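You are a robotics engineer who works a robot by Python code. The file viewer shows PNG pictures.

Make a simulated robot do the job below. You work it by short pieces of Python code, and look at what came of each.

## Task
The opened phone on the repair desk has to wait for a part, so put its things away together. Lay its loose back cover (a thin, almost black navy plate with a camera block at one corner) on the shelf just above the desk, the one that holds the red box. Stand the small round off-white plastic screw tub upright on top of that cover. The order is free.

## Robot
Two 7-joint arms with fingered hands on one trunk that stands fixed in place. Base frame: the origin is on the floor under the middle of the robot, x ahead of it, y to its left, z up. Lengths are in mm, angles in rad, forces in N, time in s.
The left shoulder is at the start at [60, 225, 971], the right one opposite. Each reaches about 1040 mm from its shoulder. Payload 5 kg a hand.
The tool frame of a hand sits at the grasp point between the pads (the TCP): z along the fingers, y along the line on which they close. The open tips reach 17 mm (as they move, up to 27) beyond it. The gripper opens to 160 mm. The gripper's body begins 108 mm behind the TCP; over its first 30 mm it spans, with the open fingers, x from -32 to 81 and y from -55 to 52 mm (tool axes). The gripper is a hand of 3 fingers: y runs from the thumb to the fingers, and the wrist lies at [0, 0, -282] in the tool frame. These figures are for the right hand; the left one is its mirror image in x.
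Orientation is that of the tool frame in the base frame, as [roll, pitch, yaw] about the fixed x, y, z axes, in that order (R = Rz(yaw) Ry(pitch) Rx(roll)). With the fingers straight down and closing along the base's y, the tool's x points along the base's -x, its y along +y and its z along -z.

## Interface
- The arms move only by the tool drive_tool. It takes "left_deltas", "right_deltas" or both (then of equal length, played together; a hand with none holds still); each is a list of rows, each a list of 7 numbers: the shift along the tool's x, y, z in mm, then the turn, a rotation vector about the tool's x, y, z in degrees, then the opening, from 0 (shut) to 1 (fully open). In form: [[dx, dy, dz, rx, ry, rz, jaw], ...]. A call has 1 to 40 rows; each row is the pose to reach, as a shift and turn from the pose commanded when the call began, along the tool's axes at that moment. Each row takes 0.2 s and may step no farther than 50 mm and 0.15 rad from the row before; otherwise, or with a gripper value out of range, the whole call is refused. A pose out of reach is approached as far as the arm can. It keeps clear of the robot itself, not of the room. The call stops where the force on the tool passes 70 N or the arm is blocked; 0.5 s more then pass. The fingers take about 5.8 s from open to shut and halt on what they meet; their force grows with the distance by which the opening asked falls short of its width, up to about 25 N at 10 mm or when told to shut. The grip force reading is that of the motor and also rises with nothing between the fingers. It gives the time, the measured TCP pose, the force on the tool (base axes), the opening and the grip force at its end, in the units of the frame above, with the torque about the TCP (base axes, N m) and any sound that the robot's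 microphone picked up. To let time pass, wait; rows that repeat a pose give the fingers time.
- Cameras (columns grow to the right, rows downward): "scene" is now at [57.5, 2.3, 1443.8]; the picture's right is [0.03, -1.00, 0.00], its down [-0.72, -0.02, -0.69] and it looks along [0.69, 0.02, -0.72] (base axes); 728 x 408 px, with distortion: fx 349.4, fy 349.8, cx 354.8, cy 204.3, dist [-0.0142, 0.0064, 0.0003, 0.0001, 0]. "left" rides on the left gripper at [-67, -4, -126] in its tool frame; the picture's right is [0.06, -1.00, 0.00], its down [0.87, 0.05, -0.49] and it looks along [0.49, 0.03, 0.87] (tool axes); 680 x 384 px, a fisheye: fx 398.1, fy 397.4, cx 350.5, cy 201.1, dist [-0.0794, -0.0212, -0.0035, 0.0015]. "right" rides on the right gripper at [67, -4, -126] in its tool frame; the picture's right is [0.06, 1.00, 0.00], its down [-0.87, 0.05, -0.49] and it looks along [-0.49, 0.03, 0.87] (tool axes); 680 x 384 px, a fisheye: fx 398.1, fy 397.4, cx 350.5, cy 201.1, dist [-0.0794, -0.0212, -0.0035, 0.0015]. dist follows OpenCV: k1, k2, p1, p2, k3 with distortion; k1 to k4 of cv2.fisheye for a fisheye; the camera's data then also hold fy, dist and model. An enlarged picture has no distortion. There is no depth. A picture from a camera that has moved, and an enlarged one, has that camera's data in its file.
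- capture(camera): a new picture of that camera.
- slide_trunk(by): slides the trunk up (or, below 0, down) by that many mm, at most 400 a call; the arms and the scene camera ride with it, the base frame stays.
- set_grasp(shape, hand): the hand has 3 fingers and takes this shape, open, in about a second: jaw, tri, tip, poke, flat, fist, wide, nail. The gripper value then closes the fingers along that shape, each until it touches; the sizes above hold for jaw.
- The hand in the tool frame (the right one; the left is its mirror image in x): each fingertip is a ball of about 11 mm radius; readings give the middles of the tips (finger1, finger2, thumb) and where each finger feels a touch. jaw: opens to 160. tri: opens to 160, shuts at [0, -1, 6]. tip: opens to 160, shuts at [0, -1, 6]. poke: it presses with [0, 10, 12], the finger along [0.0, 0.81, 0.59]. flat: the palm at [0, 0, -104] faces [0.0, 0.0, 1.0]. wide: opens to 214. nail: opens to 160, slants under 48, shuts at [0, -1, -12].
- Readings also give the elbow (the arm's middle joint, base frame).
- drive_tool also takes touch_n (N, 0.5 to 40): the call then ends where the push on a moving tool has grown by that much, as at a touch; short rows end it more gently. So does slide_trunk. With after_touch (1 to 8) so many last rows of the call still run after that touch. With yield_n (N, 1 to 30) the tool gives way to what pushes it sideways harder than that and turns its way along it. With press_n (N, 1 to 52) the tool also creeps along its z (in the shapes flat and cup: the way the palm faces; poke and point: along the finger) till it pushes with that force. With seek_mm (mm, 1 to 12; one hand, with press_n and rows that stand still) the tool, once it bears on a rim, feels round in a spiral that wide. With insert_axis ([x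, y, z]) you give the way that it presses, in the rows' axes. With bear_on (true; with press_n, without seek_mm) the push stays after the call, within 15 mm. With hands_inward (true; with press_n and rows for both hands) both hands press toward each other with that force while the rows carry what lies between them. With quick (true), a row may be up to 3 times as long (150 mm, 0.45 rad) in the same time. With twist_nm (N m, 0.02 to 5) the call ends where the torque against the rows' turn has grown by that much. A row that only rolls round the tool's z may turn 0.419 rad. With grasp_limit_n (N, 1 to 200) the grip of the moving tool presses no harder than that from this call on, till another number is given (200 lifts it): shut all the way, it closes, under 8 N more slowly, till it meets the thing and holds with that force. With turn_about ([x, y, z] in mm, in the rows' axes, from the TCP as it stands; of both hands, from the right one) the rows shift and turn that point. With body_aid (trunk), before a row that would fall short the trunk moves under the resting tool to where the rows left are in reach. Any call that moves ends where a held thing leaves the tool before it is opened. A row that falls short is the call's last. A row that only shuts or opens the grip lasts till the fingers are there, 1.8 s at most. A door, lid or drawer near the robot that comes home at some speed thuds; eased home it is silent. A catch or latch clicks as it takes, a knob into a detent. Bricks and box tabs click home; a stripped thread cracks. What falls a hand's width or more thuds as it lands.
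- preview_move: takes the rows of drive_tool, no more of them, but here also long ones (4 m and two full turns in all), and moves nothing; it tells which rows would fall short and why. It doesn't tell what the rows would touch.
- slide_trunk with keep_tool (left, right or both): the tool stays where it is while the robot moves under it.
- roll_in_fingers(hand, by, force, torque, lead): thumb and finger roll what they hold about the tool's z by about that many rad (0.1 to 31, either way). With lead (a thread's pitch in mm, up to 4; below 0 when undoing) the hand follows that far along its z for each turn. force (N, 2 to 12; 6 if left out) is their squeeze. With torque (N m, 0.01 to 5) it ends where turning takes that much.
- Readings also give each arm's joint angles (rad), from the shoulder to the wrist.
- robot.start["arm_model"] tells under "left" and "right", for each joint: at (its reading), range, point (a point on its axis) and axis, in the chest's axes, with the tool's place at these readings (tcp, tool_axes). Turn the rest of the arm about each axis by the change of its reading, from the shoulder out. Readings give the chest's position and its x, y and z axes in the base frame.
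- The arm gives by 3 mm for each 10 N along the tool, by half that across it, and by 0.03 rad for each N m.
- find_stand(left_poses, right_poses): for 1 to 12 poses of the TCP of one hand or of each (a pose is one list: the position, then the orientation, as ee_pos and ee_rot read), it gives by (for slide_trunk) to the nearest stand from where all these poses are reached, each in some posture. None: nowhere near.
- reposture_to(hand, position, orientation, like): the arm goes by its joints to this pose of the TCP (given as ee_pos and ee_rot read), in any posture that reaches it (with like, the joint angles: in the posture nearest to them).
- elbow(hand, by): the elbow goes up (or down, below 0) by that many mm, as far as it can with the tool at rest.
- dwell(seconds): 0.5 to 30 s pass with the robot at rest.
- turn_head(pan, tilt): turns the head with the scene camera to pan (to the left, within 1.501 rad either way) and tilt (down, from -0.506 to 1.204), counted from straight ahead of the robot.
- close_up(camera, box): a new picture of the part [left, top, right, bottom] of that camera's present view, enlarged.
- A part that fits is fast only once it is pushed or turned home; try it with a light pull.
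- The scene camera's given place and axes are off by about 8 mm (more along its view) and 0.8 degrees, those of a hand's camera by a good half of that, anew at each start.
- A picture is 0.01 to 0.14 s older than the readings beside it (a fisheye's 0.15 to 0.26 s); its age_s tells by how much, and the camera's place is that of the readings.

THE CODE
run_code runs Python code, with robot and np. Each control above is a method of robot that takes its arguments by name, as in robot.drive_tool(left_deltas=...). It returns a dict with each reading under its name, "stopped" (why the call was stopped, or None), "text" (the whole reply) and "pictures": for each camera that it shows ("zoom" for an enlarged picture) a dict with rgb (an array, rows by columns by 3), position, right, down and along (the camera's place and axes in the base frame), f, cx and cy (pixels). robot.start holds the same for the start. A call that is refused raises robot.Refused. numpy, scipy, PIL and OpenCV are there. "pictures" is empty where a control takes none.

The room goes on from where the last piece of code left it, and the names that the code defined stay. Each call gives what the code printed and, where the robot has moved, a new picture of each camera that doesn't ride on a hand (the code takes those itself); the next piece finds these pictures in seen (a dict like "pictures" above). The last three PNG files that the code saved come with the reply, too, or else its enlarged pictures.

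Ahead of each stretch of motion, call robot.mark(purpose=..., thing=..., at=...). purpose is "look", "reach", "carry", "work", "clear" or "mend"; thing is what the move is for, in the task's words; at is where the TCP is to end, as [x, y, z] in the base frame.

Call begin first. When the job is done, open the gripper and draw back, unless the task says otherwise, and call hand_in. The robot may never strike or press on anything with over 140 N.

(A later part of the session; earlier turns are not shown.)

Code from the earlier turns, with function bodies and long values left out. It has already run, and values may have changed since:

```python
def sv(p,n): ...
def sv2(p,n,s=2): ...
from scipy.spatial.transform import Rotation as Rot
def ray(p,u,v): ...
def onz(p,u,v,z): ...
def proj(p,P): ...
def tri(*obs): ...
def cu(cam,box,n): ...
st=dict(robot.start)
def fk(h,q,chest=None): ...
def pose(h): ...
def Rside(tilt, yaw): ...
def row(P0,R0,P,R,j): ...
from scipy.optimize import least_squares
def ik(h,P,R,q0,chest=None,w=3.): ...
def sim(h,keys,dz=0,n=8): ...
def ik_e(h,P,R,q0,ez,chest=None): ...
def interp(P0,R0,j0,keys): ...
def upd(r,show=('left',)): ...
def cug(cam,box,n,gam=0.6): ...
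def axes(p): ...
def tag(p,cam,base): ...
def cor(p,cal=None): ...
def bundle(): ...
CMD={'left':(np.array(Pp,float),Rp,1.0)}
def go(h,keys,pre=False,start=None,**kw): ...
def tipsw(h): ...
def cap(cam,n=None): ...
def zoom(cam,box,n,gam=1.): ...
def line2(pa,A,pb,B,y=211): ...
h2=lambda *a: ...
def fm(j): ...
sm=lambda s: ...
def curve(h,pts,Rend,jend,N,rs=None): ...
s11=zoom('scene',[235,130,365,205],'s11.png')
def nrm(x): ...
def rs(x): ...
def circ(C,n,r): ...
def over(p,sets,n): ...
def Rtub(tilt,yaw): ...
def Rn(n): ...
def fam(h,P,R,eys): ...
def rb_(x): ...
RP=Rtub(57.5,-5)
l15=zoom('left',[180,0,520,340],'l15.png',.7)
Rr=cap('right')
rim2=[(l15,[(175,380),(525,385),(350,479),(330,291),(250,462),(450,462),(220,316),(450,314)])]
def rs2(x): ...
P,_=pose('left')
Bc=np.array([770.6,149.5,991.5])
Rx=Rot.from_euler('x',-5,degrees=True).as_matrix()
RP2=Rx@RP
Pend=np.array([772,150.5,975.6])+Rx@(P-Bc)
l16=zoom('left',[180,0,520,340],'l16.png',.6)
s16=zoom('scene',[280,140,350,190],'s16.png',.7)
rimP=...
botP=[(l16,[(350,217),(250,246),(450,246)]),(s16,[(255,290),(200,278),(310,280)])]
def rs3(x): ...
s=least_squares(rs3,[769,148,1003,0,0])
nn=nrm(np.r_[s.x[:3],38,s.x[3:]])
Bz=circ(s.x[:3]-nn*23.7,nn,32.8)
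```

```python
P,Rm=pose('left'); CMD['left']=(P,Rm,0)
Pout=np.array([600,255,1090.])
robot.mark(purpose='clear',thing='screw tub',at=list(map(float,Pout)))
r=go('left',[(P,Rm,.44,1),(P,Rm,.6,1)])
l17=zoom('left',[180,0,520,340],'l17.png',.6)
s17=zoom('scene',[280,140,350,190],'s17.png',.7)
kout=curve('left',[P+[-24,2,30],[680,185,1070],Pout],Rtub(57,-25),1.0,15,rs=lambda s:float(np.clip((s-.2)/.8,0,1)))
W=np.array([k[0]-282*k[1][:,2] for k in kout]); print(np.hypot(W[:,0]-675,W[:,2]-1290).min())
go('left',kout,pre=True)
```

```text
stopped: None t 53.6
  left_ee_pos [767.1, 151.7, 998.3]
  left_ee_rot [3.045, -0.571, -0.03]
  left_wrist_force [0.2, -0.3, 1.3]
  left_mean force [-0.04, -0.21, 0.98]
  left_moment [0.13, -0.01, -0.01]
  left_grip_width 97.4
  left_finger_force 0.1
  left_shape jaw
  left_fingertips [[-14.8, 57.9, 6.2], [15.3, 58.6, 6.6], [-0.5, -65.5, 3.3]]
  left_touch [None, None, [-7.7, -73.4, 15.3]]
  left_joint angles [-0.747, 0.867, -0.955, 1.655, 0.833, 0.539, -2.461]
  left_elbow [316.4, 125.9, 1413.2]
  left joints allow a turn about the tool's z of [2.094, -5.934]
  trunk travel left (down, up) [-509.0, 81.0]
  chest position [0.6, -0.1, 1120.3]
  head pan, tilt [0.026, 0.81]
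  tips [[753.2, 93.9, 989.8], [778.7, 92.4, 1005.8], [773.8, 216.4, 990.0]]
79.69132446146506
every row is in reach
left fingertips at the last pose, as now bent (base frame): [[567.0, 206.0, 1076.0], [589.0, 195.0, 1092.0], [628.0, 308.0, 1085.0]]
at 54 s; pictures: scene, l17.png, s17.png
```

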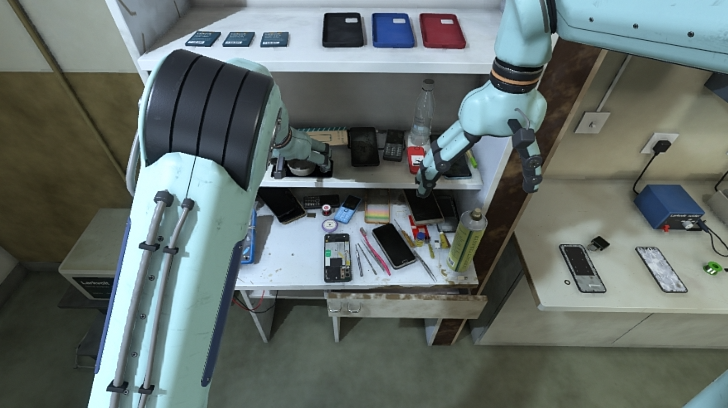

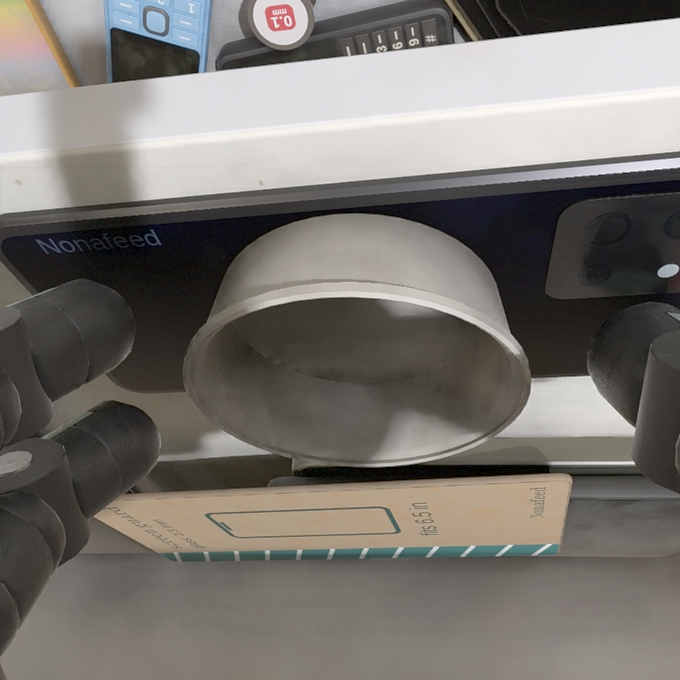

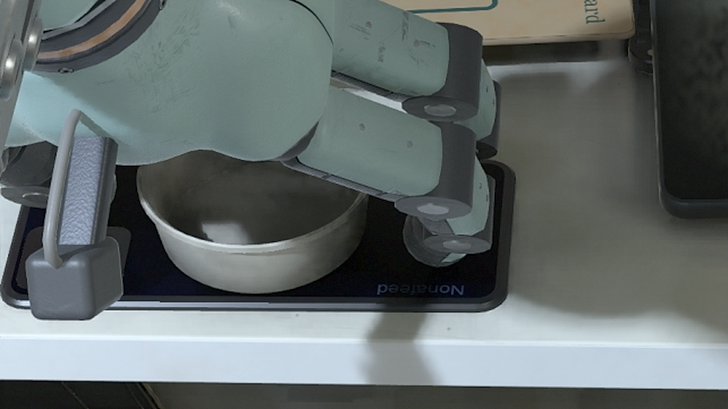

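```python
kout=curve('left',[P+[0,0,8],P+[-24,2,33],[680,185,1070],Pout],Rtub(57,-25),1.0,17,rs=lambda s:float(np.clip((s-.2)/.8,0,1)))
kout=[(Pk,Rk,.6+.4*float(np.clip((i-3)/12,0,1)),1) for i,(Pk,Rk,_,_) in enumerate(kout)]
W=np.array([k[0]-282*k[1][:,2] for k in kout]); print(np.hypot(W[:,0]-675,W[:,2]-1290).min())
txt=robot.preview_move(left_deltas=interp(*CMD['left'],kout))['text']; print(txt)
if txt.startswith('every'):
    r=go('left',kout)
    L18=cap('left','l.png'); u,v=proj(cor(L18),[[770,152,985]])[0]; print(u,v)
    l18=zoom('left',[int(u-120),int(max(0,v-120)),int(u+120),int(v+120)],'l18.png',.7)
    s18=zoom('scene',[265,145,345,192],'s18.png',.7)
```

```text
73.41748114025326
every row is in reach
left fingertips at the last pose, as now bent (base frame): [[567.0, 206.0, 1076.0], [589.0, 195.0, 1092.0], [628.0, 308.0, 1085.0]]
stopped: None t 58.0
  left_ee_pos [600.3, 254.5, 1089.4]
  left_ee_rot [-3.136, -0.576, -0.442]
  left_wrist_force [0.0, 0.3, 0.2]
  left_moment [-0.02, 0.01, 0.01]
  left_grip_width 159.9
  left_finger_force 0.0
  left_shape jaw
  left_fingertips [[-15.3, 90.9, 6.8], [14.6, 90.7, 6.0], [0.4, -88.7, 6.4]]
  left_joint angles [-0.941, 0.25, -1.126, 2.054, 0.314, 0.562, -2.712]
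  left_elbow [156.3, 288.5, 1504.0]
  left joints allow a turn about the tool's z of [0.524, -6.283]
  trunk travel left (down, up) [-509.0, 81.0]
  chest position [0.5, -0.1, 1120.4]
  head pan, tilt [0.026, 0.81]
  tips [[553.4, 176.2, 1074.9], [575.8, 165.8, 1091.9], [641.5, 333.2, 1084.7]]
337.60291545650585 194.12687228740108
at 58 s; pictures: scene, l.png, l18.png, s18.png
```

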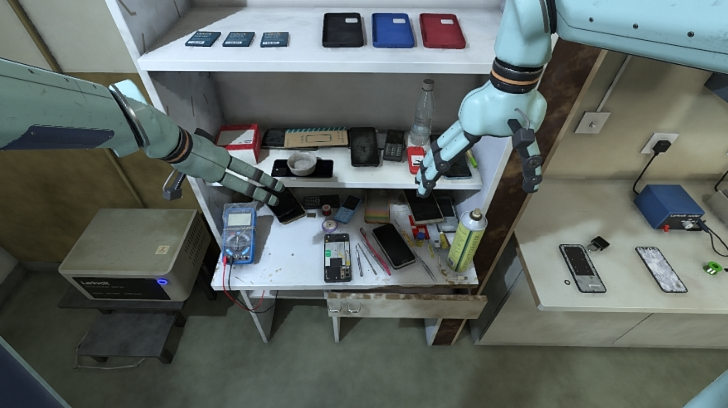

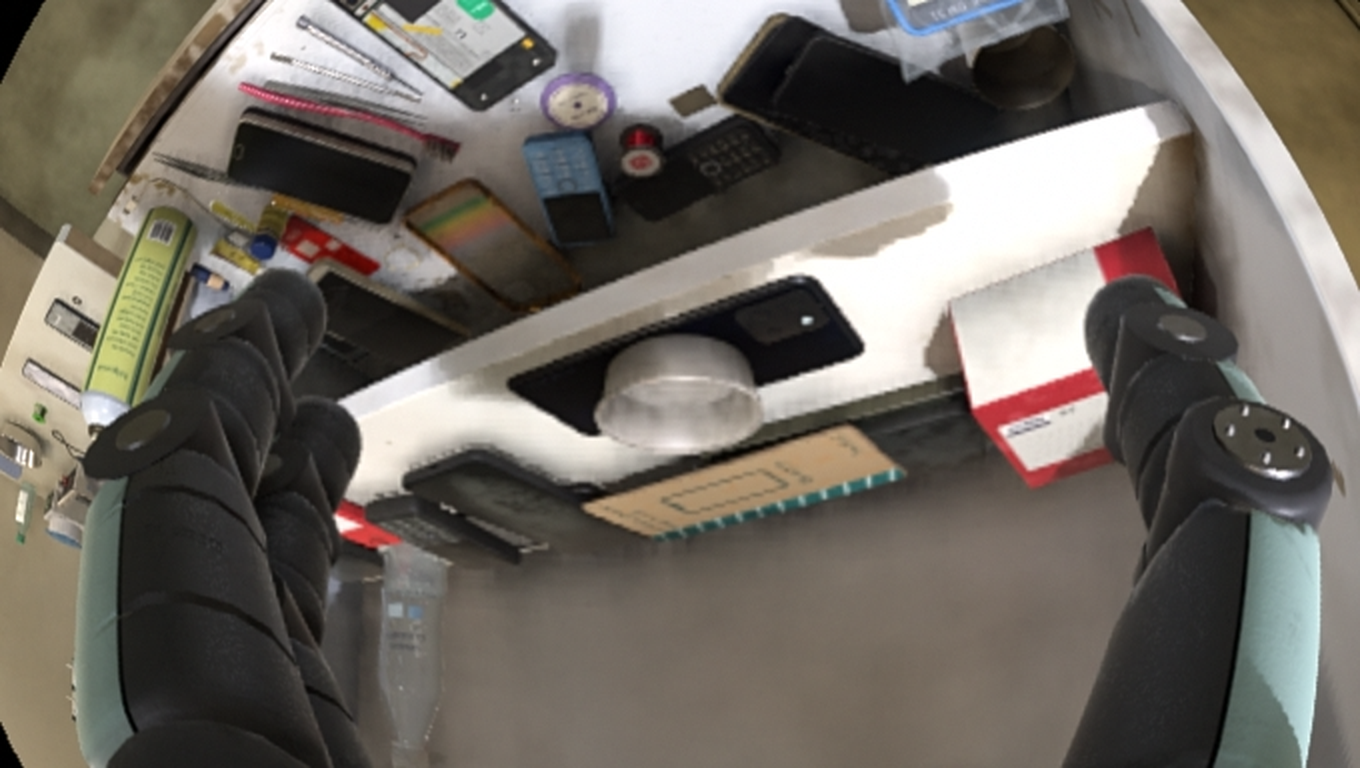

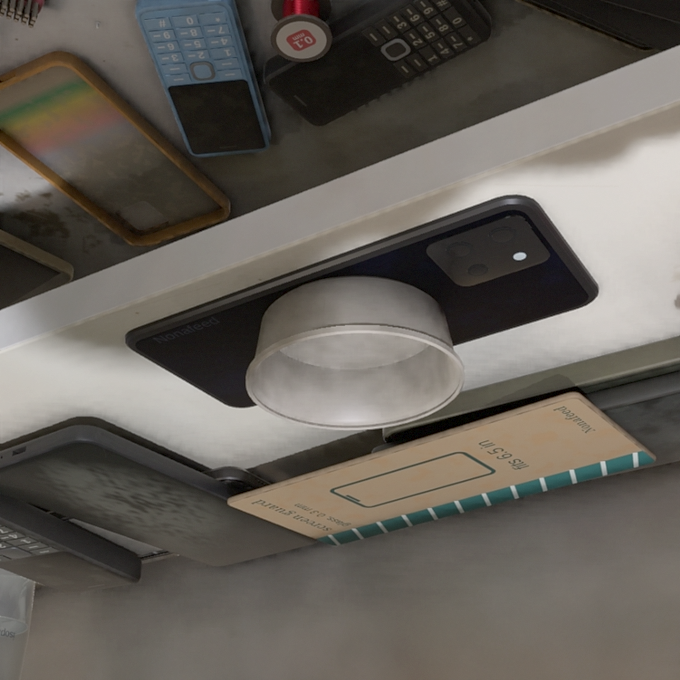

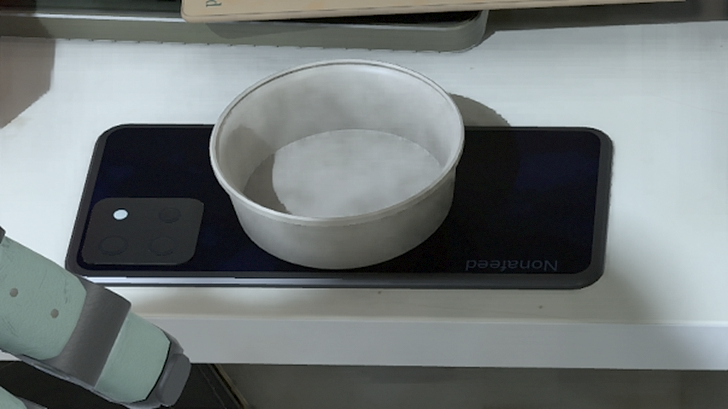

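```python
x1=zoom('scene',[284,150,320,180],'x1.png')
x2=zoom('scene',[290,215,420,295],'x2.png')
x3=zoom('right',[430,100,570,240],'x3.png',.8)
```

```text
at 58 s; pictures: x1.png, x2.png, x3.png
```

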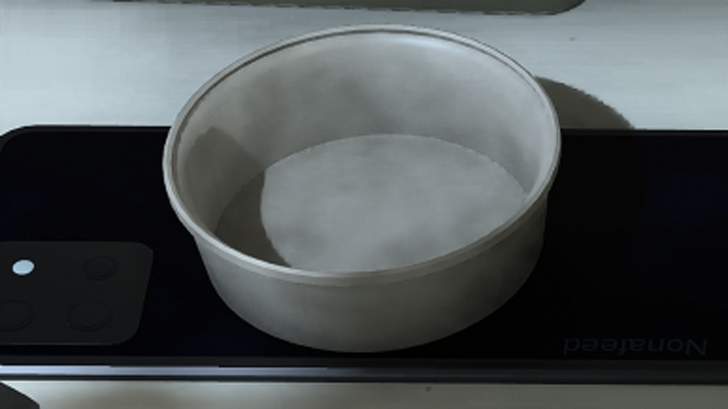

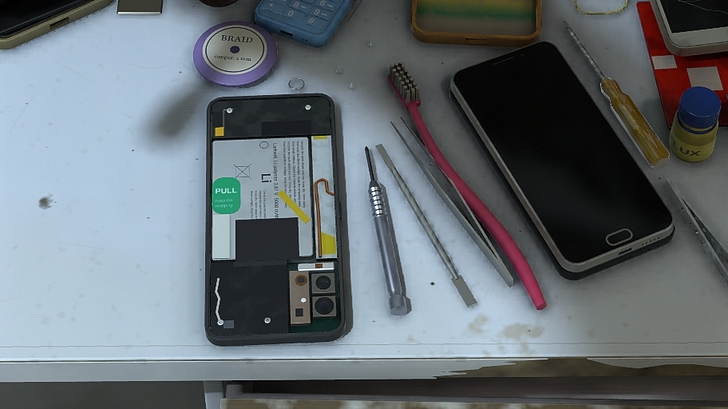

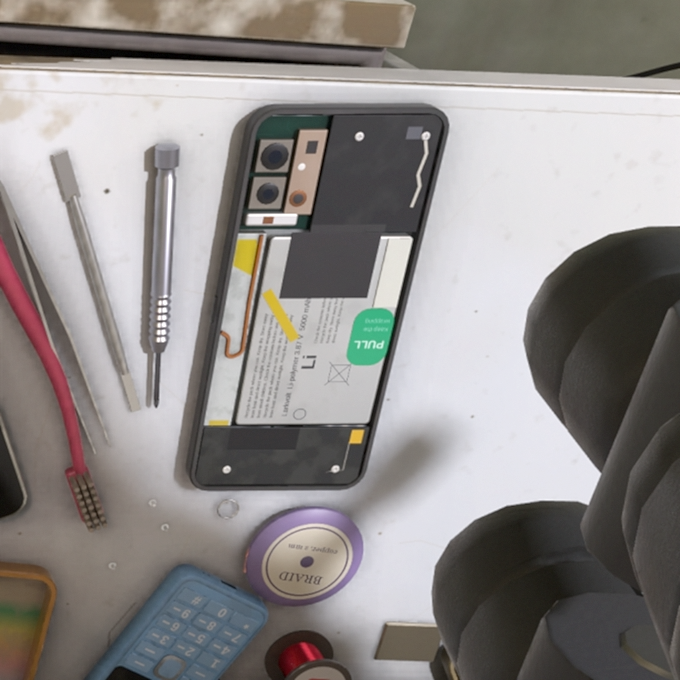

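```python
y1=zoom('scene',[310,335,420,400],'y1.png')
y2=zoom('right',[380,30,500,150],'y2.png',.55)
y3=zoom('scene',[200,110,500,300],'y3.png')
print([k for k in st if 'sound' in k.lower() or 'hear' in k.lower()])
```

```text
[]
at 58 s; pictures: y1.png, y2.png, y3.png
```

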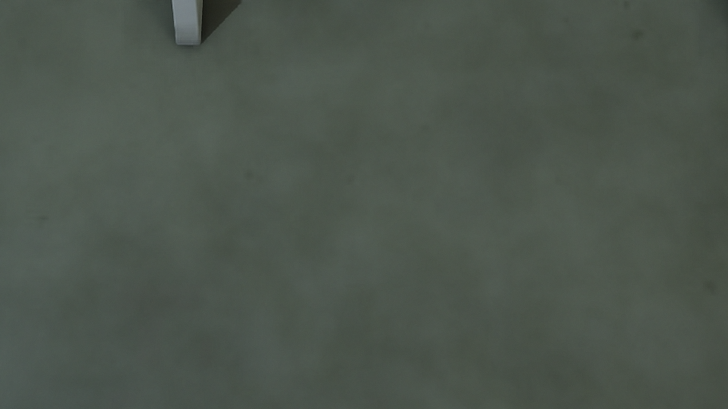

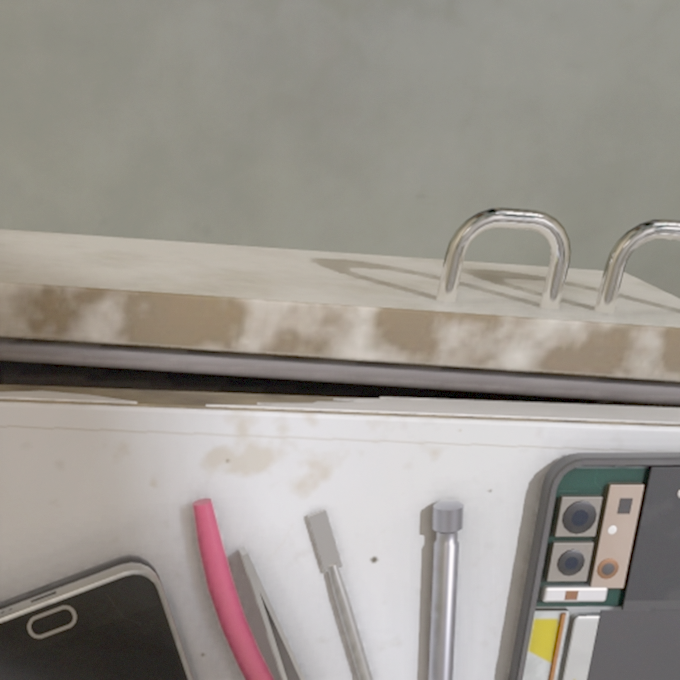

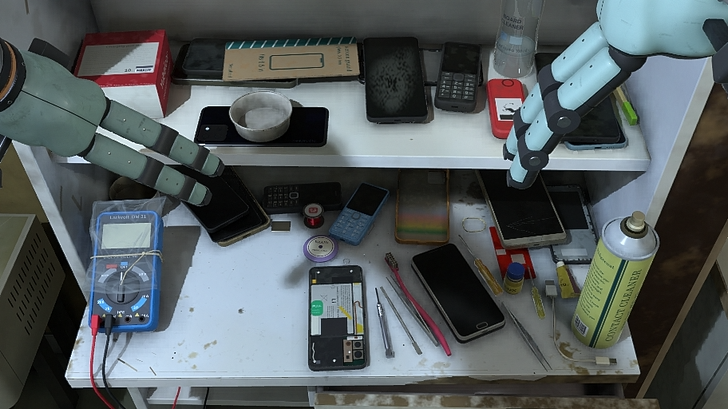

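Request:
hand_in()

```text
Handed in.
```

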